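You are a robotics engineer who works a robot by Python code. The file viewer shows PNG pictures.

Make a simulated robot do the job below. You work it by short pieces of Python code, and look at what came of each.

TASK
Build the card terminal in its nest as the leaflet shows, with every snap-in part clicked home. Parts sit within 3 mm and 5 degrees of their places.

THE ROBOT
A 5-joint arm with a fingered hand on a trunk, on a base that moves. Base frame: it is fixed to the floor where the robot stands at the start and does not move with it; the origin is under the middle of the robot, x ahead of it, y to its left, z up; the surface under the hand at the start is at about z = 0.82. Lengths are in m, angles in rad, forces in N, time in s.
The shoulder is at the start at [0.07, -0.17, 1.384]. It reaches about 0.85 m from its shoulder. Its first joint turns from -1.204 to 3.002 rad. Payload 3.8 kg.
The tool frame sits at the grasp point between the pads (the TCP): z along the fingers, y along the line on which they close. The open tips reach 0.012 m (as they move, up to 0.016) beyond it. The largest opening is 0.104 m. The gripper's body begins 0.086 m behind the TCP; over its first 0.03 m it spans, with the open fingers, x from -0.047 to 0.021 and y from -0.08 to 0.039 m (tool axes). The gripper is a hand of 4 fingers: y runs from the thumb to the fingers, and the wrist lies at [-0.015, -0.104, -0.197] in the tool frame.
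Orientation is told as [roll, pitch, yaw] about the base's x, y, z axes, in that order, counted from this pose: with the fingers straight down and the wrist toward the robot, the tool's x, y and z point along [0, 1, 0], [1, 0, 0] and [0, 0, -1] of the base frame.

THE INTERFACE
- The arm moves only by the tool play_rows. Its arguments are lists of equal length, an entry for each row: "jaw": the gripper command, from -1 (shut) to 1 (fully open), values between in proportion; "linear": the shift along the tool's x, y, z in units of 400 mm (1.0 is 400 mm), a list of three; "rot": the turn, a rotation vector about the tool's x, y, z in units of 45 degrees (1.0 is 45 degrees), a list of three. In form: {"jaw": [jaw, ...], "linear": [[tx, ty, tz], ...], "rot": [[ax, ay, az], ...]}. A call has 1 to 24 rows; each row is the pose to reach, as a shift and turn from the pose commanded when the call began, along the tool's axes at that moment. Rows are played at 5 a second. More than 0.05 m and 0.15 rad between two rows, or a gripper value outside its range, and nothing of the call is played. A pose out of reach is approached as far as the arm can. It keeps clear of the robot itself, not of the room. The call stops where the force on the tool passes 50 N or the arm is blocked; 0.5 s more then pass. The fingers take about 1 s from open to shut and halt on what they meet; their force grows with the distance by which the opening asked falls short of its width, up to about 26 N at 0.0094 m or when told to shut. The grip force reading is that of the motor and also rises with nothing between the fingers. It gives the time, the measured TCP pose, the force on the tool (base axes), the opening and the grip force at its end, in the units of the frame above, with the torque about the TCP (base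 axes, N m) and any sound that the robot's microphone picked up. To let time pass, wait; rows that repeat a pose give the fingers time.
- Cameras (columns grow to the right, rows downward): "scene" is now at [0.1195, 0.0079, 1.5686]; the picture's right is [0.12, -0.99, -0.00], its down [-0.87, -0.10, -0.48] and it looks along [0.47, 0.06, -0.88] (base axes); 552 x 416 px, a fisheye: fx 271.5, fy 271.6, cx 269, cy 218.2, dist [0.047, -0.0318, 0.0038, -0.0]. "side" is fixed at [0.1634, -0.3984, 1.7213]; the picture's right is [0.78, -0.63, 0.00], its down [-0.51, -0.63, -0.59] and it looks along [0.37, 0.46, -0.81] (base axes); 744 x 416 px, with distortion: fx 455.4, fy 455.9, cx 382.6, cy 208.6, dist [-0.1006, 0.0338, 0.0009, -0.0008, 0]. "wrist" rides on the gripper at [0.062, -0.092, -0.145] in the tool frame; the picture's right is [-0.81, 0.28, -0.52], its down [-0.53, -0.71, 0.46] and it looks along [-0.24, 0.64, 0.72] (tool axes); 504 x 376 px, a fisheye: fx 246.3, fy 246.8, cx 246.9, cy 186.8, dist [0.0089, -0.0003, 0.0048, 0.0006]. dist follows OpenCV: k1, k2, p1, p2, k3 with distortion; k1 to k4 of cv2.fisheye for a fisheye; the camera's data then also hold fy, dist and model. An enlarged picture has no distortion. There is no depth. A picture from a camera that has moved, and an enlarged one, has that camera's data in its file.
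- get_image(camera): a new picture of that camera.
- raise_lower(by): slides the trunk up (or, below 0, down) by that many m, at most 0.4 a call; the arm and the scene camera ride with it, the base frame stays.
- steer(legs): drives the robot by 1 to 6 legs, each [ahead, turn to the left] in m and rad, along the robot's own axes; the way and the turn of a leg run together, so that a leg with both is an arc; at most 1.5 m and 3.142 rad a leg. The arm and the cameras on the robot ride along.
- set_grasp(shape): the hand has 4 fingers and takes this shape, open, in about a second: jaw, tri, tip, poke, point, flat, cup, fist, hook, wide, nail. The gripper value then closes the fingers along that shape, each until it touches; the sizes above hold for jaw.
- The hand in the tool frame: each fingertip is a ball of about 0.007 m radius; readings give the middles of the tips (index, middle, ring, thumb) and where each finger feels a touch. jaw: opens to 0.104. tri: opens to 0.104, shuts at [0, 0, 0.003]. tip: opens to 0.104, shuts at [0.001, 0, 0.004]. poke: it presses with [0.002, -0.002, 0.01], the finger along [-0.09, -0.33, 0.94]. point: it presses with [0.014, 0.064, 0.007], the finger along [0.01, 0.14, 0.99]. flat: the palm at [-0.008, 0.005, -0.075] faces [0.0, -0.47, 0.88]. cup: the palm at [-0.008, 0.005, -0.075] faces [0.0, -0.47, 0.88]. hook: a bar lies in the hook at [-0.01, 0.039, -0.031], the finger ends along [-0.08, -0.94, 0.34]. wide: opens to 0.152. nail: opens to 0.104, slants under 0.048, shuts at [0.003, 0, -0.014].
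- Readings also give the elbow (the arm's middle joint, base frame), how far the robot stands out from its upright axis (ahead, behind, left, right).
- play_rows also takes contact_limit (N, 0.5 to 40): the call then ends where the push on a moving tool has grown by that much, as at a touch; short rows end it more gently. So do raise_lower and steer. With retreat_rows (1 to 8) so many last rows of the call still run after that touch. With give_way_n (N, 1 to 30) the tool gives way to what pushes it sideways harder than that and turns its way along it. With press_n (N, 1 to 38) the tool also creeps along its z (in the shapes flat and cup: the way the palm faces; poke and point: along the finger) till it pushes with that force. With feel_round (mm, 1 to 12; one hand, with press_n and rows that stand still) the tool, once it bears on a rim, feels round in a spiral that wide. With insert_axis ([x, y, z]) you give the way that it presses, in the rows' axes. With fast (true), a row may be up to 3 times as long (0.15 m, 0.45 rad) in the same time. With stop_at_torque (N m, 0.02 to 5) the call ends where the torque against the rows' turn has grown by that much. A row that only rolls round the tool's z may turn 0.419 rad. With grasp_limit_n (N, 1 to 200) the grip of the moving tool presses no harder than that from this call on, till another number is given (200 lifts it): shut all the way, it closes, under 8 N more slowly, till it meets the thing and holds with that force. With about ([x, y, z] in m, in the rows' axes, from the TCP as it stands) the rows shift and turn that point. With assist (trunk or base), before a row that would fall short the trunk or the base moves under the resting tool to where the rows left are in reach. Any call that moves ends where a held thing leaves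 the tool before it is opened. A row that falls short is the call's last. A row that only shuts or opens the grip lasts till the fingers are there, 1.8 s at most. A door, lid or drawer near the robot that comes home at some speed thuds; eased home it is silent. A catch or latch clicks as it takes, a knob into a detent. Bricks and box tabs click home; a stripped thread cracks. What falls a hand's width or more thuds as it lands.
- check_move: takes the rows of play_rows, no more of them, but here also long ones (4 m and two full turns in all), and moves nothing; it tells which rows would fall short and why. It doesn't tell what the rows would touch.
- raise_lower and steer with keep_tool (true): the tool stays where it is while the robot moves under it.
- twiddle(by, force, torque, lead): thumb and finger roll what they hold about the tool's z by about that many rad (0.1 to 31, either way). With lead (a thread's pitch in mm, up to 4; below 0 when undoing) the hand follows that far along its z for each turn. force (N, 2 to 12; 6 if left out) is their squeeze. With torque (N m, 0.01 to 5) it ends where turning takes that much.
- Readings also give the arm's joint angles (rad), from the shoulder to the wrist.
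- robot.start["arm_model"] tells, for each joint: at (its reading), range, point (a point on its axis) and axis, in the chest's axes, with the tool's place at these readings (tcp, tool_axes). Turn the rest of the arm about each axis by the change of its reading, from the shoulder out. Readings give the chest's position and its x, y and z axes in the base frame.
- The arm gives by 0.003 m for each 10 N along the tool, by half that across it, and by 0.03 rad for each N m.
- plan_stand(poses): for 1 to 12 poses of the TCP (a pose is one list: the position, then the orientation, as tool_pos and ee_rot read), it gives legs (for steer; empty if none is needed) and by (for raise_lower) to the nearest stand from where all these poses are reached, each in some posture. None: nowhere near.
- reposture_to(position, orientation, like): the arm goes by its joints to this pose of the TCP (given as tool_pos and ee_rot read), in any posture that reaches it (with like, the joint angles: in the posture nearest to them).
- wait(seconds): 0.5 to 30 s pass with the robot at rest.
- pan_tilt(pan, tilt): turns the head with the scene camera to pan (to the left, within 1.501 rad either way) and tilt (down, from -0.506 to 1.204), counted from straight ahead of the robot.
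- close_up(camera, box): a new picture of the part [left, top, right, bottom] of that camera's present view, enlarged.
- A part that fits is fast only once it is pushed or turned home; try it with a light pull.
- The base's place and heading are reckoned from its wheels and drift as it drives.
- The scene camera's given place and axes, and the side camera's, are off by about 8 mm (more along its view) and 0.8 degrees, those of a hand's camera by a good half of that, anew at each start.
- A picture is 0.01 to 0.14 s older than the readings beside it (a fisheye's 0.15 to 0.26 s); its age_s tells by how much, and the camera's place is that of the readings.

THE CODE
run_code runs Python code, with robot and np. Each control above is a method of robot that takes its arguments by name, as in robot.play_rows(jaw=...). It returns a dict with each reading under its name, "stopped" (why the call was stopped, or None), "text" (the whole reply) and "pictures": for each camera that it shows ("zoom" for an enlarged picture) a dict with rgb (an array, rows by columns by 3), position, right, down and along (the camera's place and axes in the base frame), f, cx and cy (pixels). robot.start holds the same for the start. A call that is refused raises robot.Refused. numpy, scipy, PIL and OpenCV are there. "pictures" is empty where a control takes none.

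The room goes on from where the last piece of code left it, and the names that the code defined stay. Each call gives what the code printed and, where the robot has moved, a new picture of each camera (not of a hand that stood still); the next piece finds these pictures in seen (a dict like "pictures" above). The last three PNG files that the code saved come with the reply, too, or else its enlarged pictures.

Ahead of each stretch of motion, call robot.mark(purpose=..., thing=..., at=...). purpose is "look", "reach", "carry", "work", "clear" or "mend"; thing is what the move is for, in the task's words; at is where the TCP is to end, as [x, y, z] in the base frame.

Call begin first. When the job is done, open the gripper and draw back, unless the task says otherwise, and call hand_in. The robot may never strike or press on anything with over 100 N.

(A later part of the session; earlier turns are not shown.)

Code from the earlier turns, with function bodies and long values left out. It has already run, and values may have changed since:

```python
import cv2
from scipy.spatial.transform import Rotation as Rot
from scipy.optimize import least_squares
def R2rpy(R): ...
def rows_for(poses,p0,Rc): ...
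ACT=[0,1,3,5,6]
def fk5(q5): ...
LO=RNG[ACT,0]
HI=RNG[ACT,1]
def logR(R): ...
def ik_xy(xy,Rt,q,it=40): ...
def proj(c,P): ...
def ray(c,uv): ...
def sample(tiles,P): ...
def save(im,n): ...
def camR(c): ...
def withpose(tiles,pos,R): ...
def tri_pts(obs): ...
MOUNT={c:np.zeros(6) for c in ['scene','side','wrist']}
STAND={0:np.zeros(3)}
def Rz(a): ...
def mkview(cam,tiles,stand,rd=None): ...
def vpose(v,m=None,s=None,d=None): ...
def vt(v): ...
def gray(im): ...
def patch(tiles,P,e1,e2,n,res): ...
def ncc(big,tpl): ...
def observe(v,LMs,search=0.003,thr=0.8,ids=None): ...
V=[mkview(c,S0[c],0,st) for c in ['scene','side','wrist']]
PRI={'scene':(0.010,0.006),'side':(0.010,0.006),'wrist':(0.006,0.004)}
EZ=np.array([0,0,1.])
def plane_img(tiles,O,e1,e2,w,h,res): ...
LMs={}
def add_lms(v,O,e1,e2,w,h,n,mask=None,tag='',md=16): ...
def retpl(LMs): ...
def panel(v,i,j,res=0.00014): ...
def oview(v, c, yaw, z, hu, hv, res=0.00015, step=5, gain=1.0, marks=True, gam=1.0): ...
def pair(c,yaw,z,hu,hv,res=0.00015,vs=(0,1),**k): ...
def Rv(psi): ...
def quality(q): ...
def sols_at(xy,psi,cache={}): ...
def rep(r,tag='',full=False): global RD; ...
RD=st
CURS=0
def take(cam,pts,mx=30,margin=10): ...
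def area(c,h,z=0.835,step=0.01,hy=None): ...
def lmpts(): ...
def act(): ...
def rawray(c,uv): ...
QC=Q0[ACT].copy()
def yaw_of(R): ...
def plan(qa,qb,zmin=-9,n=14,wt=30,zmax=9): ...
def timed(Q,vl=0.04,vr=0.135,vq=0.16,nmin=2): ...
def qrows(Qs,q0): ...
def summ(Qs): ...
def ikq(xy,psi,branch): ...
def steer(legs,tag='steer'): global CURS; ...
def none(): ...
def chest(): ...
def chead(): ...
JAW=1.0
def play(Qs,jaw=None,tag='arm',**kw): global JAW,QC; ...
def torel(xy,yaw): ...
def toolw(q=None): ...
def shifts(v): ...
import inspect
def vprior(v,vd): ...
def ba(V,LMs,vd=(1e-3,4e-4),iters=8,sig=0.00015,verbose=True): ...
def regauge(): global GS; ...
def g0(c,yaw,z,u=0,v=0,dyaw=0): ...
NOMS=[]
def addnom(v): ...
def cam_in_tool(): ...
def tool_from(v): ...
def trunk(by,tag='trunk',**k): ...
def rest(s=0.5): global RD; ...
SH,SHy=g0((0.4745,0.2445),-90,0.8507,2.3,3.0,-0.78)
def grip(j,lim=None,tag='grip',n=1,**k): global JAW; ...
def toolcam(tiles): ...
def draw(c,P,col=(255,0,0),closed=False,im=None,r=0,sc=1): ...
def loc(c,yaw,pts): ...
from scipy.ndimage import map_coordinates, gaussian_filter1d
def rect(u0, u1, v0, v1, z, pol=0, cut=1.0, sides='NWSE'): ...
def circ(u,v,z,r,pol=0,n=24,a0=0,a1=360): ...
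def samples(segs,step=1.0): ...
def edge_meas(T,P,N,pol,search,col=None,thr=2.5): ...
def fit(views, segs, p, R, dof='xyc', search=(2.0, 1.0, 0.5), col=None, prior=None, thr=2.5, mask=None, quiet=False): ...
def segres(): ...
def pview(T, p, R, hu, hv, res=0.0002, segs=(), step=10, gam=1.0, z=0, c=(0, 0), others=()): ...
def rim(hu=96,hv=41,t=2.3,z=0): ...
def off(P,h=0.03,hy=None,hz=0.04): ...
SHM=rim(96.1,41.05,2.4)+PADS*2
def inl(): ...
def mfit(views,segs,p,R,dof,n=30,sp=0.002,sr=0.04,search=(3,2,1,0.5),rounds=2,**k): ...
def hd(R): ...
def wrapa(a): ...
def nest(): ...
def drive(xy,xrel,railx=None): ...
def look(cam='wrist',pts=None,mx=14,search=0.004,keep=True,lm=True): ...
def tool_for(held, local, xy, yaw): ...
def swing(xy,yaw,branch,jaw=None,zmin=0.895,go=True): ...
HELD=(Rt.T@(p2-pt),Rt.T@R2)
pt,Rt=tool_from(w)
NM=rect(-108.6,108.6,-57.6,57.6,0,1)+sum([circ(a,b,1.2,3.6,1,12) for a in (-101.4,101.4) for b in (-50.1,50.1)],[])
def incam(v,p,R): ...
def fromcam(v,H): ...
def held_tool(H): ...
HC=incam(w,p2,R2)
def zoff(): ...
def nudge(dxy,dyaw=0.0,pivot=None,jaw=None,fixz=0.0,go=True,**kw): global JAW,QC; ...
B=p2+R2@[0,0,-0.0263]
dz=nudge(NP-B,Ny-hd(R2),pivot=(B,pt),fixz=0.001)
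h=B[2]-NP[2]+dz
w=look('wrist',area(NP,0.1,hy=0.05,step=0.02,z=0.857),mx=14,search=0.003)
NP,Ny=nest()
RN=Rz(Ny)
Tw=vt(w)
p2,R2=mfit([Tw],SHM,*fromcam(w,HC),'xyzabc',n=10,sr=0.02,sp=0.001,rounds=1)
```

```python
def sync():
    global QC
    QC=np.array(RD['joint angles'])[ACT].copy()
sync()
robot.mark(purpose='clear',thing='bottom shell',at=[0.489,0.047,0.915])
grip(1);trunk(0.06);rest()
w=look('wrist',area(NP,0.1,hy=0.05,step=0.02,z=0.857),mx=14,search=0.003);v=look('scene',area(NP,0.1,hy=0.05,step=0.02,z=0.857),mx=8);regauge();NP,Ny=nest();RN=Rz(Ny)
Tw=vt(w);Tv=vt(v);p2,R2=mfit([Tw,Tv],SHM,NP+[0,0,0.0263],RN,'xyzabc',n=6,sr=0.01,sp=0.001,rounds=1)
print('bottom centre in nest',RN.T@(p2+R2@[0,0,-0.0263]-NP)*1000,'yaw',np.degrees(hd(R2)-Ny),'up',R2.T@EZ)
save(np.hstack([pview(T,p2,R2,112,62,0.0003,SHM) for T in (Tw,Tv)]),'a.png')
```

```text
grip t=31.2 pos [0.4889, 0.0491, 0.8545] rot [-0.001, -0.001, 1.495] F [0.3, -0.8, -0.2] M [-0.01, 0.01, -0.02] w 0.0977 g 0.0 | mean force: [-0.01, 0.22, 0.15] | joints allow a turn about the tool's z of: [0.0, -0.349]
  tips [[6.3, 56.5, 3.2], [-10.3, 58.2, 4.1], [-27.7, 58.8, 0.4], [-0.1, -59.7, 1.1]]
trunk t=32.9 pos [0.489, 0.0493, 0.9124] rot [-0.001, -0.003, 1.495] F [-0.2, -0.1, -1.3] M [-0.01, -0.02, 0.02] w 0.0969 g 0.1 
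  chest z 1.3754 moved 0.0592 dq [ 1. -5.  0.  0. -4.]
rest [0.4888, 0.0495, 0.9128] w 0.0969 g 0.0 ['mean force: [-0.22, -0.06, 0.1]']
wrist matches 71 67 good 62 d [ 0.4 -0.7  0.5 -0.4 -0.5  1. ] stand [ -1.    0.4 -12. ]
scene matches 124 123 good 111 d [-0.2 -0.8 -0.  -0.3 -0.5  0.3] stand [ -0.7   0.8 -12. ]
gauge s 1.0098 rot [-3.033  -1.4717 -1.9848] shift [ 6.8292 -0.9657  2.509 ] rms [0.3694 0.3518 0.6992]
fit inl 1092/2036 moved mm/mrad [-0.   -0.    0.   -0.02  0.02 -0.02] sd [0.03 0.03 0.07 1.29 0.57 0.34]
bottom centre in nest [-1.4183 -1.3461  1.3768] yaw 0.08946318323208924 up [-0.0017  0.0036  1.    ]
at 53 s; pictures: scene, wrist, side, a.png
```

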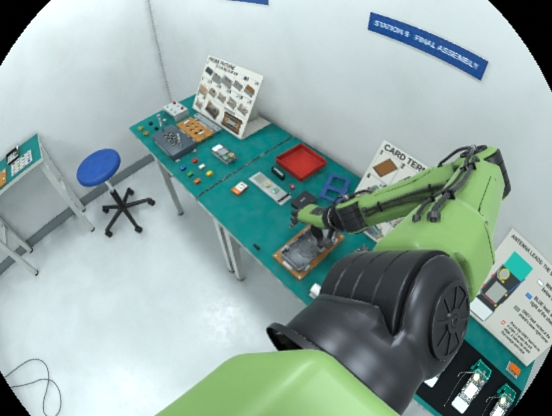

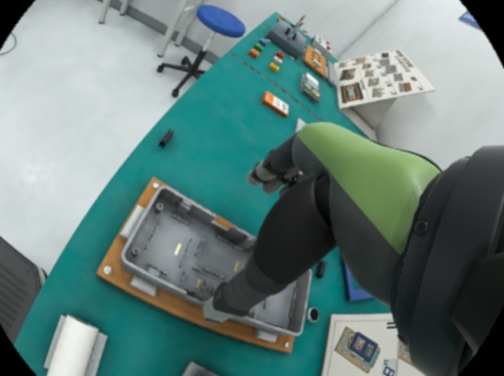

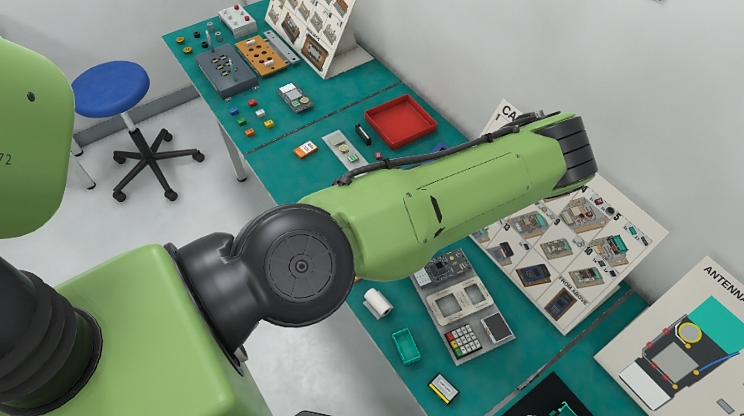

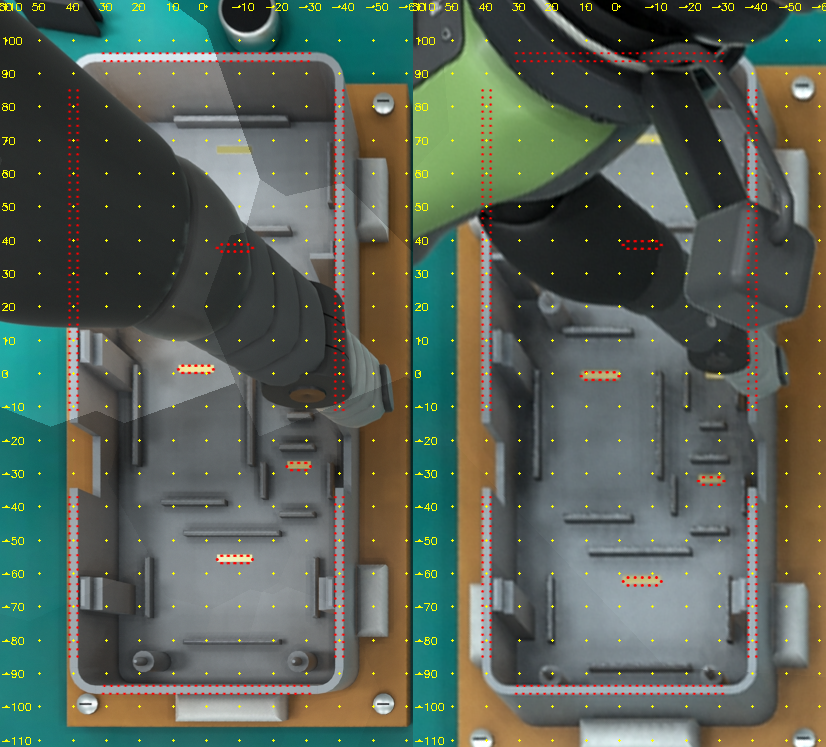

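```python
print(robot.get_image(camera='wrist')['text'], RD['time'])
NM=rect(-109.0,109.0,-57.9,57.9,0,1,2)
NS=sum([circ(a,b,1.2,3.6,1,12) for a in (-101.4,101.4) for b in (-50.1,50.1)],[])
T0,T1=vt(V[0]),vt(V[1])
pn,Rn=fit([T0,T1,Tw,Tv,vt(V[-3]),vt(V[2])],NM,NP,RN,'xyzabc',search=(1.5,1,0.5),col=[0.6,-0.2,-0.4]);segres()
print('shell in nest',Rn.T@(p2-pn)*1000,np.degrees(logR(Rn.T@R2)),'nest up',Rn[:,2])
ps,Rs=fit([T0,T1,vt(V[6])],SHM,*g0((0.4745,0.2445),-90,0.8507,2.3,3.0,-0.78)[:1],Rz(SHy),'xyzabc');print(ps,Rs[:,2],pn,p2)
save(np.hstack([pview(T,pn,Rn,112,62,0.00025,NM+NS) for T in (T0,Tw,Tv)]),'a.png')
```

```text
taken 33.9
fit inl 2097/3900 moved mm/mrad [-0.81 -0.73  1.08 -1.43 -0.14  1.39] sd [0.02 0.02 0.04 0.55 0.47 0.24]
[(0, -0.01), (1, -0.14), (2, 0.01), (3, -0.17)]
[(0, -0.01), (1, 0.05), (2, 0.02), (3, 0.02)]
[(0, 0.05), (1, -0.01), (2, -0.03), (3, -0.06)]
[(0, 0.02), (1, -0.06), (2, -0.02), (3, -0.14)]
[(0, 0.15), (1, -0.0), (2, 0.0), (3, 0.08)]
[(0, -0.17), (1, -0.0)]
shell in nest [-0.5557 -0.7487 26.5929] [0.2876 0.1083 0.0098] nest up [-0.0001  0.0014  1.    ]
fit inl 2528/3054 moved mm/mrad [ 0.21  0.28 -0.1   8.38 -0.16 -0.53] sd [0.02 0.02 0.04 0.68 0.43 0.26]
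[0.4844 0.2429 0.8526] [-0.0084  0.0003  1.    ] [0.5151 0.0397 0.8363] [0.5145 0.039  0.8629]
at 55 s; pictures: a.png
```

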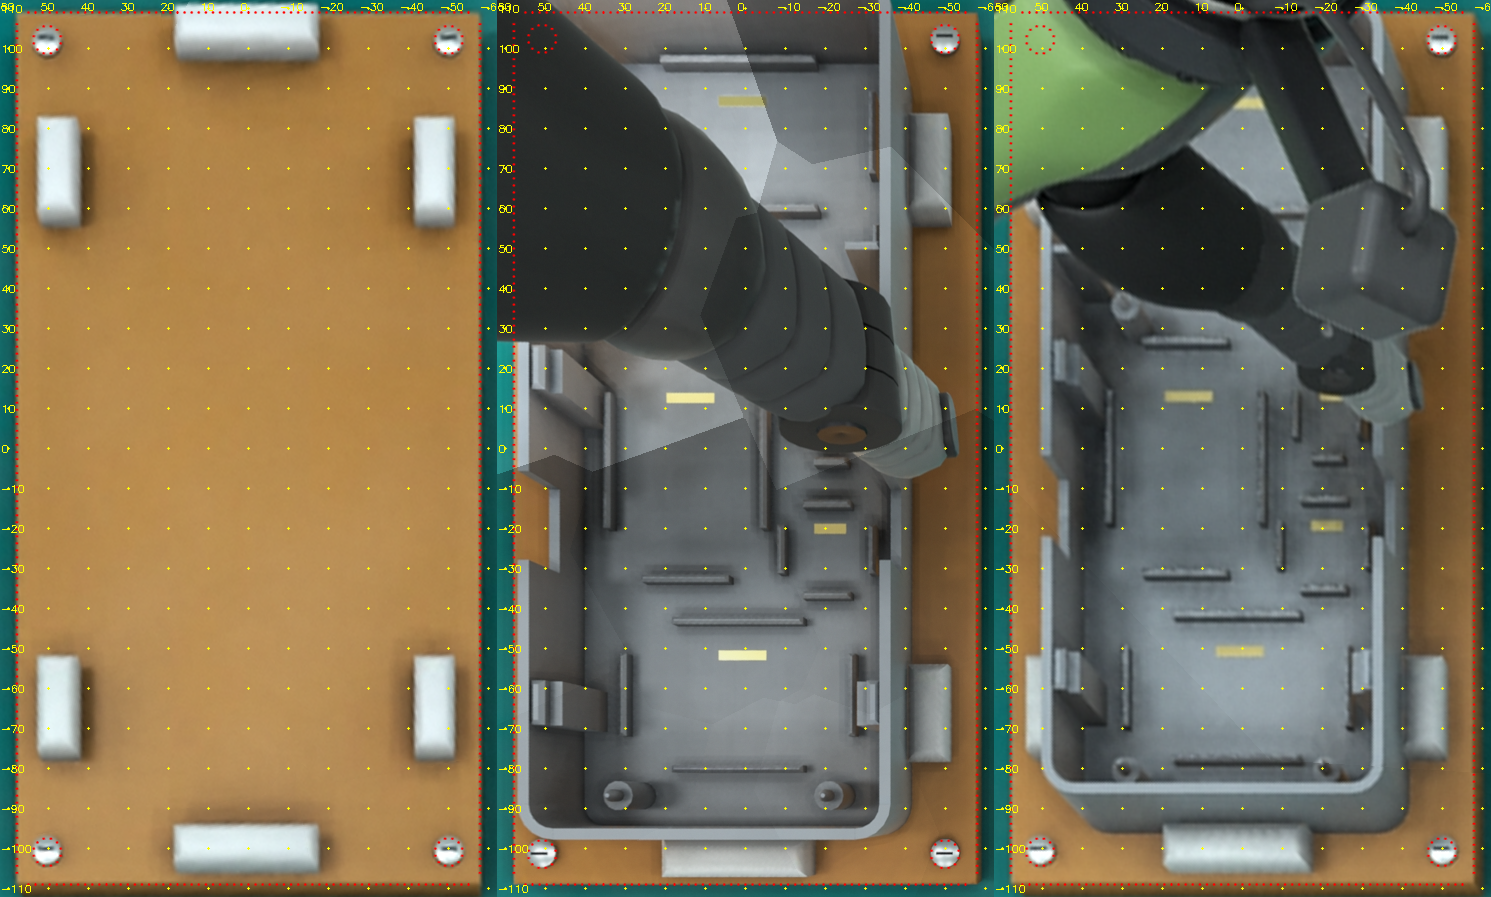

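```python
SHELL=(p2.copy(),R2.copy());VSH=(w,incam(w,p2,R2))
RDp,RDy=g0((0.393,-0.292),5,0.833,0.1,-2.8,0);print(RDp)
robot.mark(purpose='reach',thing='card reader',at=[RDp[0],RDp[1],0.836])
r=rep(robot.set_grasp(shape='tip'),'shape');print(r['fingertips']);JAW=1.0
xy,psi=(0.42,-0.355),np.radians(98);qb=ikq(xy,psi,'fan');print(qb,fk5(qb)[0],quality(qb))
for uv in [(-0.0,-0.7),(0.0,-1.0),(-0.25,-1.0),(0.3,-1.0)]: print(proj(withpose([v['raw']],*vpose(v))[0],np.r_[uv,0]))
none()
```

```text
[ 0.3981 -0.299   0.8364]
shape t=56.6 pos [0.4888, 0.0496, 0.9128] rot [-0.001, -0.003, 1.495] F [0.6, 0.2, 0.4] M [0.02, 0.0, -0.04] w 0.0979 g 0.0 
[[0.001, 0.0584, 0.0025], [-0.0093, -0.0029, -0.0449], [-0.0255, -0.0088, -0.051], [-0.0001, -0.0597, 0.0011]]
[-0.9798  2.2829  1.5352  0.9423  0.7764] [ 0.42   -0.355  -0.3179] (np.float64(0.10737007104987857), array([1.6118, 0.3524]), np.float64(0.17210856747826275))
[331.4777 464.2761]
[370.8046 489.1266]
[339.7673 519.7414]
[404.5067 448.4167]
at 57 s; pictures: scene, wrist, side
```

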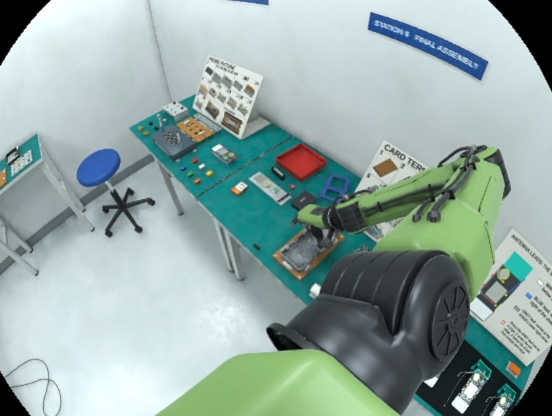

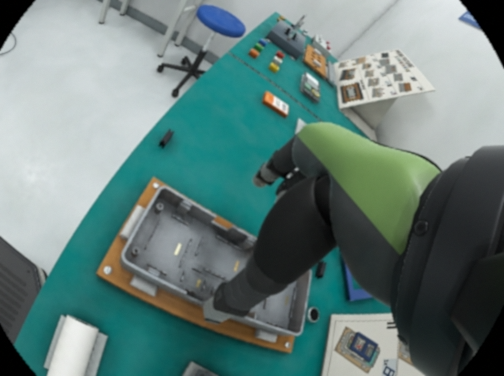

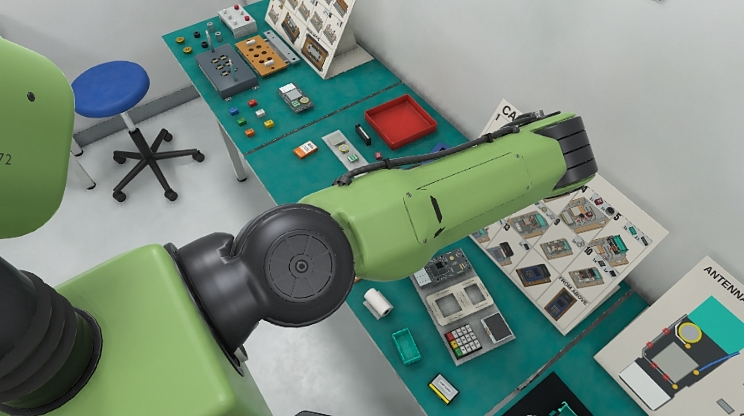

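```python
def jw(mm): return 2*mm/104-1
def posture(rel,psi,branch,jaw=None,zmin=0.895):
    qb=ikq(rel,np.radians(psi),branch);assert qb is not None and np.all(qb>LO) and np.all(qb<HI),qb
    cz=chest()[0][2];Qs=timed(plan(QC,qb));P=summ(Qs);print(qb,'z %.3f'%(P[-1,2]+cz),'zmin %.3f'%(P[:,2].min()+cz),'slope',quality(qb)[1])
    assert P[:,2].min()+cz>=min(zmin,toolw()[0][2]-0.002)
    return play(Qs,jaw)
def lateral(xy): return torel(xy,0)[0][1]
print(lateral(RDp),np.degrees(RDy+np.pi-chead()))
posture((0.42,lateral(RDp)),np.degrees(RDy+np.pi-chead()),'fan',jaw=jw(46))
trunk(0.90-toolw()[0][2])
drive(RDp,0.42);rest();print(RD['fingertips'])
v=look('scene',mx=8,search=0.012);w=look('wrist',area(RDp,0.03),mx=10,search=0.004);ba(V,LMs);regauge();none()
```

```text
-0.35247240499872057 98.7834360110696
15 rows; min [ 0.3336 -0.4179 -0.459 ] max [ 0.42   -0.3525 -0.3169] tilt 0.1
[-0.979   2.2909  1.5397  0.9441  0.7708] z 1.058 zmin 0.916 slope [1.6269 0.3798]
arm t=62.9 pos [0.4262, 0.1423, 1.0564] rot [0.001, -0.002, -3.044] F [0.5, -0.1, 0.0] M [0.01, 0.03, 0.02] w 0.0454 g 0.2 | joints allow a turn about the tool's z of: [0.175, -0.175]
  dq [-0.  1. -1.  2.  0.] chest z 1.374
trunk t=65.3 pos [0.4263, 0.1425, 0.9012] rot [-0.001, 0.0, -3.044] F [-0.5, 0.2, -0.3] M [-0.02, 0.04, 0.01] w 0.0454 g 0.0 
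  chest z 1.2185 moved -0.1555 dq [-0.  1.  1. -2.  0.]
drive -0.437 turn 0.000 lat 0.006
steer t=68.1 pos [0.4017, -0.2927, 0.8988] rot [0.003, 0.004, -3.038] F [0.5, 0.2, -0.1] M [-0.02, 0.0, 0.01] w 0.0454 g 0.0 
  odo [0.027, -0.697, 1.523] chest [0.03, -0.6935, 1.2189] q [-0.981, 2.292, 0.0, 1.541, 0.0, 0.939, 0.771]
rest [0.4018, -0.2932, 0.899] w 0.0454 g 0.0 ['mean force: [0.02, 0.11, -0.01]']
[[0.0, 0.0297, 0.0037], [-0.0089, -0.0041, -0.0467], [-0.0251, -0.0076, -0.0554], [0.0001, -0.0312, 0.0036]]
scene matches 152 151 good 120 d [ 1.2  0.6 -0.5 -0.  -0.2 -0.3] stand [ -3.4   8.8 -14.5]
wrist matches 0 0 good 0 d [0. 0. 0. 0. 0. 0.] stand [ -3.4   8.8 -14.5]
[(322, 0.092), (308, 0.089), (184, 0.033), (318, 0.131), (175, 0.06), (33, 0.055), (95, 0.044), (212, 0.048), (89, 0.05), (84, 0.054), (244, 0.062), (91, 0.036), (235, 0.086), (30, 0.027), (140, 0.069), (19, 0.052), (67, 0.05), (123, 0.087), (151, 0.092), (0, 0)]
scene [  3.8  -4.4   6.5  12.   -9.1 -13.2] +- [0.6 1.4 1.9 0.9 1.8 2.4]
side [-3.2  4.9 -2.4 -0.8 -5.2 -4.1] +- [0.5 1.3 1.8 0.9 1.9 2.4]
wrist [ 0.7  3.5 -0.8  6.4 -3.5 -2.1] +- [1.3 1.1 1.6 1.4 1.4 2. ]
gauge s 1.0108 rot [-2.6658 -1.3635 -1.8024] shift [ 6.9716 -0.5471  2.464 ] rms [0.3744 0.3347 0.7107]
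at 69 s; pictures: scene, wrist, side
```

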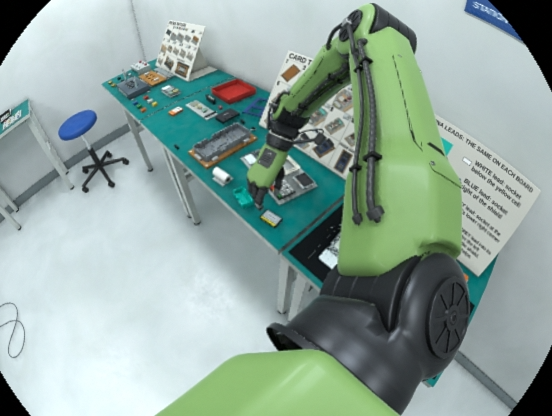

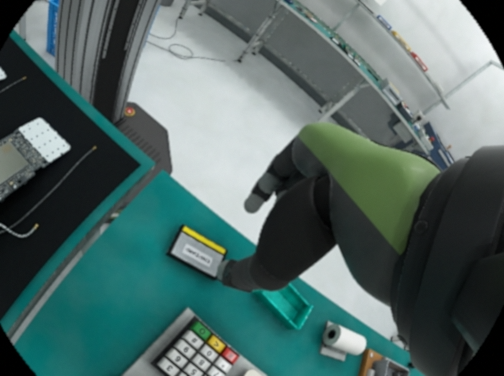

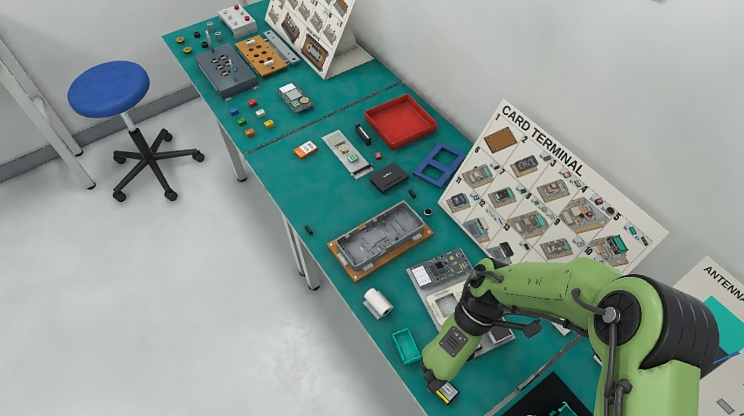

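```python
print(len(w['tiles']),observe(w,LMs,search=0.012,thr=0.8,ids=act()));print(np.round(shifts(w),1)[::3])
pt,Rt=toolw();tips=pt+np.array(RD['fingertips'])@Rt.T
cpts=np.array([pt+Rt@[0,y,z] for y in (-0.04,0,0.04) for z in (0.01,-0.03,-0.06)])
sv=take('side',cpts,mx=3);sc_=take('scene',cpts,mx=3);wv=take('wrist',cpts,mx=8)
def sideplane(T,pt,Rt,x=0,res=0.00015,y0=55,z0=-50,z1=15):
    ys=np.arange(-y0,y0,res*1000);zs=np.arange(z0,z1,res*1000)
    G=pt+(ys[None,:,None]*Rt[:,1]+zs[:,None,None]*Rt[:,2]+x*Rt[:,0])/1000;im=np.ascontiguousarray((255*(sample(T,G)/255.)**0.6).astype(np.uint8))
    for y in range(-y0//10*10,y0,10):
        cv2.putText(im,str(y),(int((y+y0)/res/1000)-8,10),0,0.35,(255,255,0))
        for z in range(z0,z1,10):
            cv2.drawMarker(im,(int((y+y0)/res/1000),int((z-z0)/res/1000)),(255,255,0),cv2.MARKER_CROSS,3);cv2.putText(im,str(z),(1,int((z-z0)/res/1000)+4),0,0.35,(255,255,0))
    return im
ims=[]
for x in (sv,sc_,wv):
    T=vt(x);c=min(T,key=lambda c:np.abs(proj(c,tips[[0,3]]).mean(0)-np.array(c['rgb'].shape[1::-1])/2).max())
    im=draw(c,tips[[0,3]],r=3);ims.append(cv2.resize(im,None,fx=500/im.shape[0],fy=500/im.shape[0]))
save(np.hstack(ims),'a.png');save(sideplane(toolcam(wv['tiles']),np.zeros(3),np.eye(3),0),'b.png')
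```

```text
10 8
[[156.    0.4  -0.3   0.8  -5.3   0.    0. ]
 [196.    0.5  -0.4   0.8  -5.6   0.1   0. ]
 [374.    0.4   0.    0.8  -5.    1.8   0. ]]
at 69 s; pictures: a.png, b.png
```

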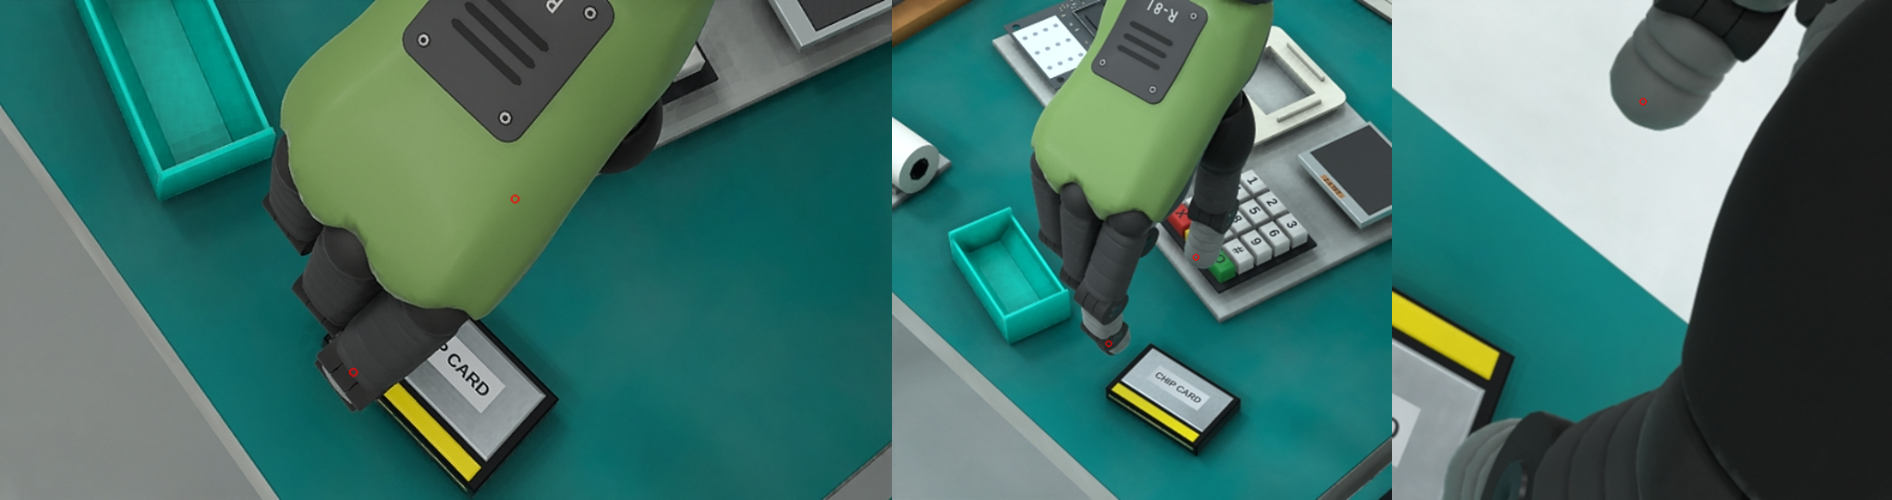

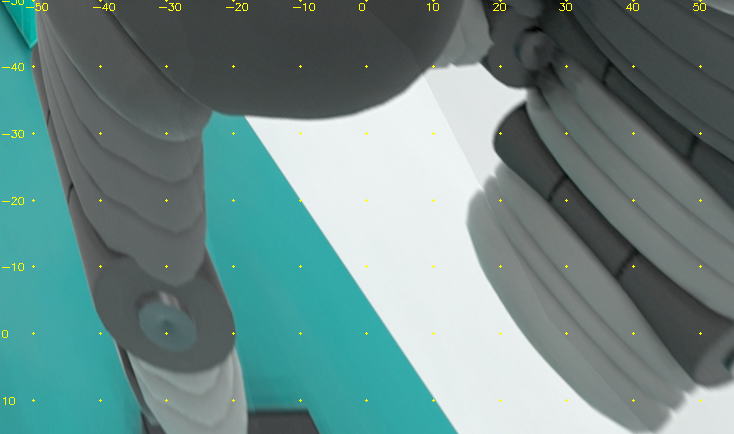

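```python
V.pop();near=np.array([P for P in lmpts() if np.linalg.norm(P-pt)<0.33 and P[2]<0.87])
w=take('wrist',np.vstack([near,area(RDp,0.03)]),mx=16);V.append(w)
print(observe(w,LMs,search=0.012,thr=0.8,ids=act()));sh=shifts(w);print(np.round(sh,1)[::4])
ba(V,LMs,iters=10,verbose=False);print(observe(w,LMs,search=0.002,thr=0.8,ids=act()));ba(V,LMs);regauge()
for x in V: print(x['cam'],x['stand'],x.get('loose',''),np.round(x['d']*1000,1))
pc,Rc=cam_in_tool();print(pc)
T=toolcam(wv['tiles']);tp=np.array(RD['fingertips']);c=min(T,key=lambda c:np.abs(proj(c,tp[0])-252).max());save(draw(c,tp[[0,3]],r=3),'a.png')
```

```text
9
[[156.    0.4  -0.3   0.8  -5.3   0.    0. ]
 [209.    0.4  -0.3   0.8  -5.1  -0.1   0. ]
 [471.    0.4  -0.    0.8  -5.   -0.1   0. ]]
14
[(322, 0.095), (308, 0.089), (184, 0.033), (318, 0.131), (175, 0.059), (33, 0.053), (95, 0.045), (212, 0.047), (89, 0.051), (84, 0.054), (244, 0.06), (91, 0.036), (235, 0.088), (30, 0.031), (140, 0.068), (19, 0.045), (67, 0.048), (123, 0.087), (151, 0.096), (14, 0.054)]
scene [  3.7  -5.6   4.8  12.2  -7.5 -13.4] +- [0.6 1.3 1.8 0.9 1.7 2.4]
side [-3.2  3.7 -4.  -1.4 -4.1 -3.8] +- [0.5 1.3 1.8 0.9 1.9 2.3]
wrist [ 1.7  2.4 -2.4  5.4 -2.4 -2.5] +- [1.2 1.  1.6 1.4 1.3 2. ]
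gauge s 1.0106 rot [-2.7466 -1.3702  0.145 ] shift [ 5.0116 -0.1051  1.8322] rms [0.3748 0.3399 0.7098]
scene 0  [-0.5  1.   0.  -0.   0.1 -0.5]
side 0  [-0.  0. -0. -0. -0. -0.]
wrist 0  [ 0.8  0.2  0.2 -0.1  0.1  0.5]
scene 0 True [ 0.5  0.8 -2.8 -4.2  0.3 -0.1]
scene 1 True [-1.1 -0.5 -0.1 -0.4 -0.7  0.2]
wrist 1 True [ 0.2 -3.9  1.8  0.7 -0.6  0.5]
wrist 1 True [ 10.1  -7.3 -14.8   2.4   3.2   0.3]
scene 1  [-0.5  0.3 -0.1 -0.5 -0.2  0.6]
wrist 1  [-0.3  1.  -0.5  0.3  0.2 -0.1]
wrist 1  [ 0.7 -0.4 -0.8  0.7  0.2 -0.2]
scene 1  [-0.4  0.2  0.  -0.2 -0.3  0.3]
wrist 1  [ 1.  -0.7 -0.3  0.4 -0.  -0.2]
scene 2  [ 0.9 -0.9  0.8  1.5  1.1 -0.4]
wrist 2  [-1.3 -0.1 -0.1 -0.4 -0.1 -0. ]
scene 2  [-0.2 -0.2 -0.2 -0.3 -0.5  0.4]
wrist 2  [-0.6  1.1  1.6  0.1  0.  -0.5]
wrist 2  [ 0.3 -0.3  0.9 -0.6 -0.9  1.1]
scene 2  [-0.3 -0.6  0.4  0.1 -0.5  0.3]
scene 3  [ 1.1  0.1 -0.9 -0.6  0.2 -0.7]
wrist 3  [-0.5 -0.6 -1.  -0.3  0.5 -0.6]
[ 0.0598 -0.0903 -0.1502]
at 69 s; pictures: a.png
```

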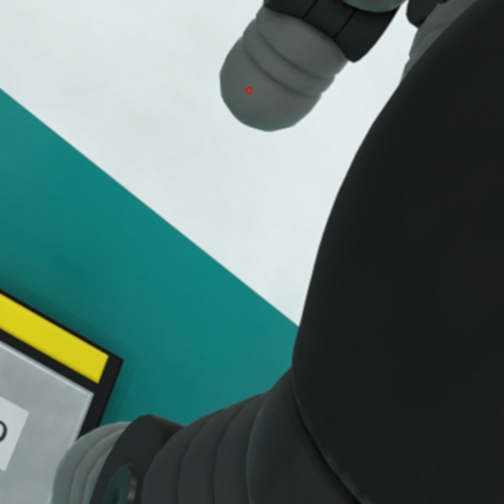

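```python
TIPOBS=[]
def tipfit(tiles,P,a0=-20,a1=200,show=None):
    T=toolcam(tiles);c=min(T,key=lambda c:np.abs(proj(c,P)-252).max());uv=proj(c,P);dist=np.linalg.norm(P-c['position'])
    g=cv2.GaussianBlur(c['rgb'].astype(np.float32),(0,0),1.2);r0=c['f']*0.007/dist
    ang=np.radians(np.arange(a0,a1,4));best=None
    for du in range(-30,31,2):
        for dv in range(-30,31,2):
            o=uv+[du,dv];xi=o[0]+np.cos(ang)*(r0-3);yi=o[1]+np.sin(ang)*(r0-3);xo=o[0]+np.cos(ang)*(r0+3);yo=o[1]+np.sin(ang)*(r0+3)
            s=np.minimum(np.linalg.norm(g[yi.astype(int),xi.astype(int)]-g[yo.astype(int),xo.astype(int)],axis=1),50).mean()
            if best is None or s>best[0]:best=(s,o)
    o=best[1];rr=np.arange(r0-8,r0+8,0.25);E=[]
    for a in ang:
        pr=np.stack([map_coordinates(g[...,k],[o[1]+np.sin(a)*rr,o[0]+np.cos(a)*rr],order=1) for k in range(3)],1)
        r=rr[np.linalg.norm(np.gradient(pr,axis=0),axis=1).argmax()];E.append(o+r*np.array([np.cos(a),np.sin(a)]))
    D=ray(c,np.array(E));f=least_squares(lambda x:(np.arccos(D@ray(c,x[:2]))-x[2])*dist*1000,np.r_[o,0.007/dist],loss='cauchy',f_scale=0.1,x_scale=[1,1,1e-3])
    print('tip radius mm %.2f'%(f.x[2]*dist*1000),'offset px',f.x[:2]-uv,'rms',np.median(np.abs(f.fun)))
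    if show:
        im=c['rgb'].copy()
        for e in E+[f.x[:2]]: cv2.circle(im,(int(e[0]),int(e[1])),1,(255,0,0))
        save(im,show)
    return P,camR(c).T@ray(c,f.x[:2])
TIPOBS.append(tipfit(wv['tiles'],tp[0],20,200,show='a.png'))
def tipres(m):
    n=np.mean(NOMS,0);R=Rot.from_rotvec(n[3:]).as_matrix();p=n[:3]+R@m[3:];R=R@Rot.from_rotvec(m[:3]).as_matrix()
    return np.concatenate([np.cross(R.T@(P-p),d) for P,d in TIPOBS])/0.0003
src=inspect.getsource(ba) if False else None
_ba_prior=lambda A,b:None
def addtip(A,b):
    m=MOUNT['wrist'];r=tipres(m);J=np.stack([(tipres(m+1e-6*np.eye(6)[j])-r)/1e-6 for j in range(6)],1)
    A[12:18,12:18]+=J.T@J;b[12:18]-=J.T@r
BA_SRC='''
def ba(V,LMs,vd=(1e-3,6e-4),iters=8,sig=0.00015,verbose=True):
    cams=['scene','side','wrist'];stands=sorted({v['stand'] for v in V if v['stand']!=0 and v['cam']!='side'})
    ks=[k for k in LMs if sum(k in v['obs'] for v in V)>=2];ki={k:i for i,k in enumerate(ks)}
    nC=18+3*len(stands)+6*len(V);X=np.array([LMs[k]['P'] for k in ks])
    for it in range(iters):
        A=np.zeros((nC,nC));b=np.zeros(nC);B=np.zeros((len(ks),3,nC));C=np.tile(np.eye(3)*1e-2,(len(ks),1,1));bl=np.zeros((len(ks),3));stats=[]
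        for iv,v in enumerate(V):
            kk=[k for k in v['obs'] if k in ki]
            if not kk: stats.append((0,0));v['res']={};continue
            ii=np.array([ki[k] for k in kk]);D=np.array([v['obs'][k] for k in kk])
            t1=np.cross(D,[0.1,1,0]);t1/=np.linalg.norm(t1,axis=1)[:,None];t2=np.cross(D,t1);Tn=np.stack([t1,t2],1)
            p,R=vpose(v);dist=np.linalg.norm(X[ii]-p,axis=1);sg=sig*np.maximum(dist,0.5)/0.8
            def f(p,R):
                Y=(X[ii]-p)@R;return np.einsum('nij,nj->ni',Tn,Y/np.linalg.norm(Y,axis=1)[:,None])*(dist/sg)[:,None]
            r=f(p,R);cols=[];J=[];c0=6*cams.index(v['cam'])
            for j in range(6):
                m=MOUNT[v['cam']].copy();m[j]+=1e-6;J.append((f(*vpose(v,m=m))-r)/1e-6);cols.append(c0+j)
            for j in range(6): J.append(J[j]);cols.append(18+3*len(stands)+6*iv+j)
            if v['cam']!='side' and v['stand']!=0:
                for j in range(3):
                    s=STAND[v['stand']].copy();s[j]+=1e-6;J.append((f(*vpose(v,s=s))-r)/1e-6);cols.append(18+3*stands.index(v['stand'])+j)
            J=np.stack(J,-1);JL=np.einsum('nij,kj->nik',Tn,R)/sg[:,None,None]
            rn=np.linalg.norm(r,axis=1);w=1/(1+(rn/max(2.0,60/3**it))**2);sw=np.sqrt(w)
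            v['res']=dict(zip(kk,rn*sg));stats.append((len(kk),round(float(np.median(rn*sg))*1000,2)))
            J=J*sw[:,None,None];JL=JL*sw[:,None,None];r=r*sw[:,None]
            A[np.ix_(cols,cols)]+=np.einsum('nij,nik->jk',J,J);b[cols]-=np.einsum('nij,ni->j',J,r)
            B[ii[:,None,None],np.arange(3)[None,:,None],np.array(cols)[None,None,:]]+=np.einsum('nij,nik->njk',JL,J)
            C[ii]+=np.einsum('nij,nik->njk',JL,JL);bl[ii]-=np.einsum('nij,ni->nj',JL,r)
        x=np.r_[np.concatenate([MOUNT[c] for c in cams]),np.concatenate([STAND[s] for s in stands]+[[]]),np.concatenate([v['d'] for v in V])]
        sp=np.r_[np.concatenate([np.repeat(PRI[c],3) for c in cams]),np.full(3*len(stands),1.0),np.concatenate([vprior(v,vd) for v in V])]
        A+=np.diag(1/sp**2);b-=x/sp**2;addtip(A,b)
        Ci=np.linalg.inv(C);CB=np.einsum('nij,njk->nik',Ci,B)
        S=A-B.reshape(-1,nC).T@CB.reshape(-1,nC);bs=b-np.einsum('nik,ni->k',CB,bl)
        dx=np.linalg.solve(S,bs);X=X+np.einsum('nij,nj->ni',Ci,bl)-CB@dx;x=x+dx
        for i,c in enumerate(cams):MOUNT[c]=x[6*i:6*i+6].copy()
        for i,s in enumerate(stands):STAND[s]=x[18+3*i:21+3*i].copy()
        for i,v in enumerate(V):v['d']=x[18+3*len(stands)+6*i:][:6].copy()
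    for k,P in zip(ks,X):LMs[k]['P']=P
    if verbose:
        sd=np.sqrt(np.diag(np.linalg.inv(S)))
        for i,c in enumerate(cams):print(c,np.round(MOUNT[c]*1000,1),'+-',np.round(sd[6*i:6*i+6]*1000,1))
    return ks
'''
exec(BA_SRC)
ba(V,LMs);regauge();print(tipres(MOUNT['wrist']),cam_in_tool()[0]);print(tool_from(w)[0],toolw()[0],g0((0.393,-0.292),5,0.833,0.1,-2.8,0))
pt,Rt=tool_from(w);tips=pt+tp@Rt.T;T=vt(dict(sc_,d=V[-2]['d']));c=min(T,key=lambda c:np.abs(proj(c,tips[3])-276).max());uv=proj(c,tips[3]).astype(int)
im=cv2.resize(c['rgb'],None,fx=3,fy=3,interpolation=cv2.INTER_CUBIC);draw(c,tips[[0,3]],r=4,im=im,sc=3);save(im[max(0,uv[1]*3-200):uv[1]*3+450,max(0,uv[0]*3-450):uv[0]*3+200],'b.png')
```

```text
tip radius mm 6.94 offset px [ 21.2317 -10.105 ] rms 0.03665793113379458
scene [ 3.7 -6.6  3.4 12.9 -4.7 -8.5] +- [0.6 1.4 2.  1.  0.7 1.5]
side [-3.2  2.6 -5.5 -1.  -1.   1.3] +- [0.5 1.4 1.9 1.1 0.9 1.7]
wrist [ 2.7  1.6 -3.6  2.8 -0.5  0.8] +- [1.3 1.1 1.7 0.3 0.4 0.7]
gauge s 1.0085 rot [-2.6779 -1.3107  2.0152] shift [ 3.9105 -0.2758 -2.2565] rms [0.3735 0.3387 0.7086]
[-0.1302  0.5062 -0.0353] [ 0.0601 -0.0902 -0.1456]
[ 0.3956 -0.2898  0.9002] [ 0.3957 -0.2885  0.9019] (array([ 0.3968, -0.2984,  0.8315]), np.float64(0.08928161865202483))
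at 69 s; pictures: a.png, b.png
```

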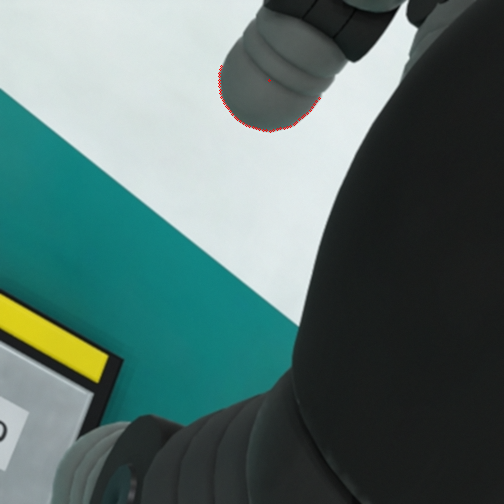

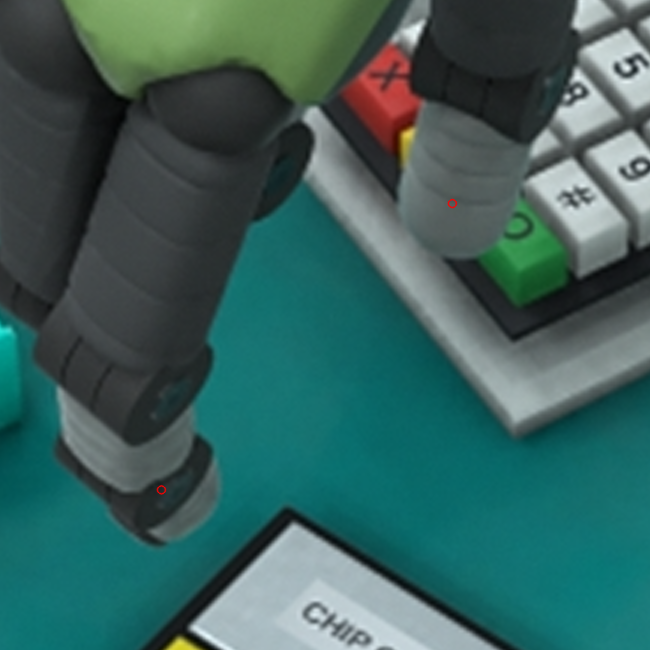

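```python
x0=max(0,uv[0]*3-450);y0=max(0,uv[1]*3-200)
for name,a,xs in [('idx DIP',(177,497),0.0075),('idx PIP',(170,400),0.0085),('th IP',(553,90),0.0085)]:
    d=ray(c,(np.array(a)+[x0,y0]+0.5)/3-0.5);o=Rt.T@(c['position']-pt);d=Rt.T@d;print(name,(o+d*(xs-o[0])/d[0])*1000)
print(tp*1000)
cp=np.array([pt+Rt@[0,y,z] for y in (-0.04,0,0.04) for z in (0.01,-0.03,-0.06)])
T=vt(dict(sc_,d=V[-2]['d']))
save(np.vstack([sideplane(T,pt,Rt,7.5,y0=60,z0=-60,z1=20,res=0.00017),sideplane(toolcam(wv['tiles']),np.zeros(3),np.eye(3),7.5,y0=60,z0=-60,z1=20,res=0.00017)]),'a.png')
```

```text
idx DIP [ 7.5    35.1832 -6.2976]
idx PIP [  8.5     36.7215 -27.9388]
th IP [  8.5    -41.4776 -15.3828]
[[  0.   29.7   3.7]
 [ -8.9  -4.1 -46.7]
 [-25.1  -7.6 -55.4]
 [  0.1 -31.2   3.6]]
at 69 s; pictures: a.png
```

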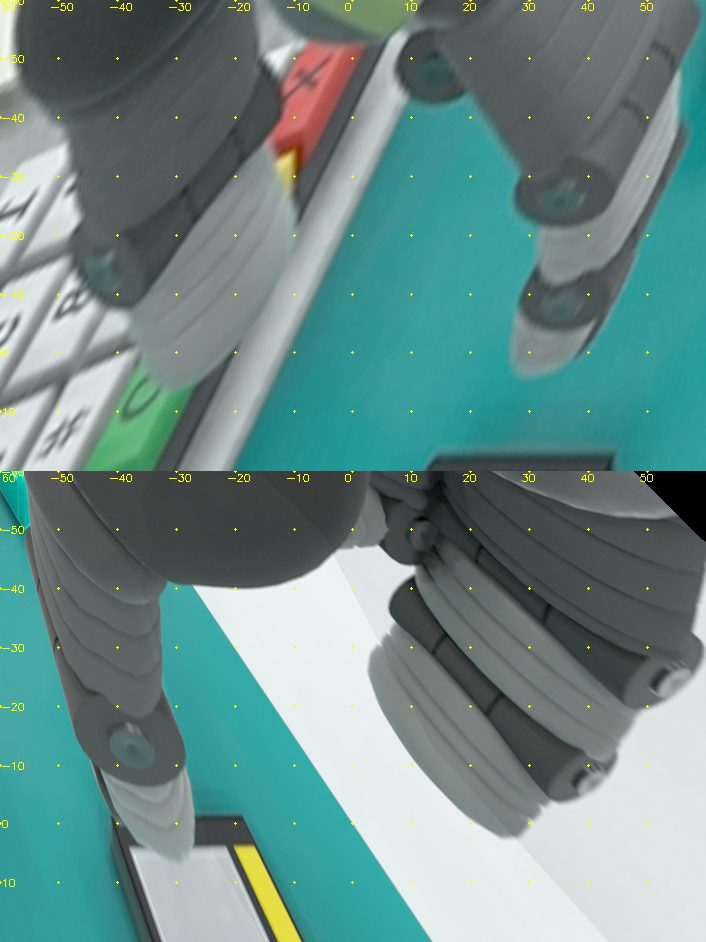

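```python
ba(V,LMs,verbose=False);retpl(LMs);regauge()
for k in list(LMs):
    rs=[v['res'][k] for v in V if k in v.get('res',{})]
    if len(rs)<2: LMs[k]['off']=True
def locate(views,vd=(1.2e-3,7e-4)):
    s0=STAND[CURS].copy();views=[v for v in views if v['cam']!='side']
    D=[(np.array([LMs[k]['P'] for k in v['obs']]).reshape(-1,3),np.array(list(v['obs'].values())).reshape(-1,3)) for v in views]
    def raw(x):
        out=[]
        for i,(v,(X,d)) in enumerate(zip(views,D)):
            p,R=vpose(v,s=x[:3],d=x[3+6*i:9+6*i]);Y=(X-p)@R;n=np.linalg.norm(Y,axis=1)
            out.append(np.cross(Y,d)/(0.00015*np.maximum(n,0.5)/0.8)[:,None])
        return out
    x=np.r_[s0,np.concatenate([v['d'] for v in views])];sp=np.r_[0.02,0.02,0.02,np.tile(np.repeat(vd,3),len(views))];x00=np.r_[s0,np.zeros(6*len(views))]
    for it in range(9):
        r=np.vstack(raw(x));wg=np.repeat(1/np.sqrt(1+(np.linalg.norm(r,axis=1)/max(2,60/2.5**it))**2),3)
        J=np.stack([(np.vstack(raw(x+1e-6*e))-r).ravel()/1e-6 for e in np.eye(len(x))],1)*wg[:,None]
        x=x+np.linalg.solve(J.T@J+np.diag(1/sp**2),-J.T@(r.ravel()*wg)-(x-x00)/sp**2)
    STAND[CURS]=x[:3]
    for i,(v,r) in enumerate(zip(views,raw(x))): v['d']=x[3+6*i:9+6*i];v['good']=int((np.linalg.norm(r,axis=1)<2.5).sum())
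def look(cam='wrist',pts=None,mx=10,search=0.003,ml=None):
    P=lmpts();pt=toolw()[0]
    if cam=='wrist': P=P[np.linalg.norm(P-pt,axis=1)<0.45]
    v=take(cam,P,mx=ml or 7) if cam!='side' else None
    if pts is not None:
        v2=take(cam,pts,mx=mx)
        if v is None: v=v2
        else: v['tiles']=v2['tiles']+v['tiles']
    if cam=='side': v['d']=V[1]['d'];return v
    V.append(v);grp=[x for x in V if x['stand']==CURS and x['cam']!='side'][-4:]
    n=observe(v,LMs,search=search,thr=0.85,ids=act());locate(grp)
    n2=observe(v,LMs,search=0.0016,thr=0.82,ids=act());locate(grp)
    print(cam,'matches',n,n2,'good',v['good'],'d',np.round(v['d']*1000,1),'stand',np.round(STAND[CURS]*1000,1))
    for x in V[20:-8]: x['tiles']=x['tiles'][:1]
    return v
T0,T1,T2=vt(V[0]),vt(V[1]),vt(V[2]);K=GS[0]
NP,RN=fit([T0,T1,T2,vt(V[16]),vt(V[17])],NM,nest()[0],Rz(nest()[1]),'xyzabc',search=(1.5,1,0.5),col=[0.6,-0.2,-0.4]);print(NP,RN[:,2]);Ny=hd(RN)
SP,SR=fit([vt(V[16]),vt(V[17])],SHM,NP+RN@[-0.0005,-0.0007,0.0266],RN,'xyzc',search=(1,0.5));print(SP,RN.T@(SP-NP))
ps,Rs=fit([T0,T1,vt(V[6])],SHM,g0((0.4745,0.2445),-90,0.8507,2.3,3.0,-0.78)[0],Rz(SHy),'xyzabc');ZT=ps[2]-(SP[2]-NP[2]);print('table',ZT)
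RDM=rect(-16.5,16.5,-26.4,26.4,0,0)+rect(-8.9,14.9,-23.7,23.7,0.3,1)+rect(-16.0,-10.8,-23.7,23.7,0.3,1)
P_,y_=g0((0.393,-0.292),5,0.833,0.1,-2.8,0)
Tw=vt(w);RDp,RDR=fit([T0,T2,Tw,vt(dict(sc_,d=V[-2]['d']))],RDM,P_,Rz(y_),'xyzc');segres();print(RDp,np.degrees(hd(RDR)),RDp[2]-ZT)
save(np.hstack([pview(T,RDp,RDR,24,34,0.00013,RDM,step=5) for T in (T0,T2,Tw)]),'a.png')
```

```text
gauge s 1.0082 rot [-2.3778 -0.7531  2.1187] shift [ 3.8968 -0.3021 -2.2505] rms [0.2722 0.2194 0.5144]
fit inl 1761/3250 moved mm/mrad [-0.86 -0.79  1.23 -0.97 -0.25  1.24] sd [0.02 0.02 0.05 0.58 0.49 0.27]
[0.5123 0.0402 0.8317] [-0.0002  0.001   1.    ]
fit inl 986/2036 moved mm/mrad [-0.07 -0.09  0.21  0.    0.   -0.49] sd [0.03 0.03 0.08 0.31]
[0.5116 0.0395 0.8585] [-0.0006 -0.0008  0.0268]
fit inl 2508/3054 moved mm/mrad [ 0.14  0.29 -0.2   8.82  0.41  3.58] sd [0.02 0.02 0.04 0.69 0.43 0.26]
table 0.8210831228885573
fit inl 1033/1560 moved mm/mrad [ 0.31  0.13 -0.94  0.    0.   -1.17] sd [0.02 0.03 0.04 1.22]
[(0, -0.23), (1, 0.32), (2, 0.19), (3, -0.19), (4, 0.07), (5, -0.04), (6, -0.05), (7, 0.02), (8, -0.05), (9, 0.05), (10, 0.18), (11, 0.01)]
[(0, -0.23), (1, -0.33), (2, -0.07), (3, 0.01), (4, 0.06), (5, 0.03), (6, 0.07), (7, 0.42), (8, -0.05), (9, -0.2), (10, 0.16), (11, 0.16)]
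[(0, -0.28), (1, -0.26), (2, 0.4), (3, -0.02), (4, 0.26), (5, -0.1), (6, -0.07), (7, 0.26), (8, 0.01), (9, -0.12), (10, 0.08), (11, 0.26)]
[(0, -0.04), (1, -0.11), (2, -0.32), (3, 0.36), (4, 0.08), (5, 0.01), (6, -0.1), (7, 0.0), (8, 0.02), (9, 0.03), (10, 0.06), (11, -0.0)]
[ 0.3972 -0.2982  0.8305] 5.054525069846455 0.00945073923812123
at 69 s; pictures: a.png
```

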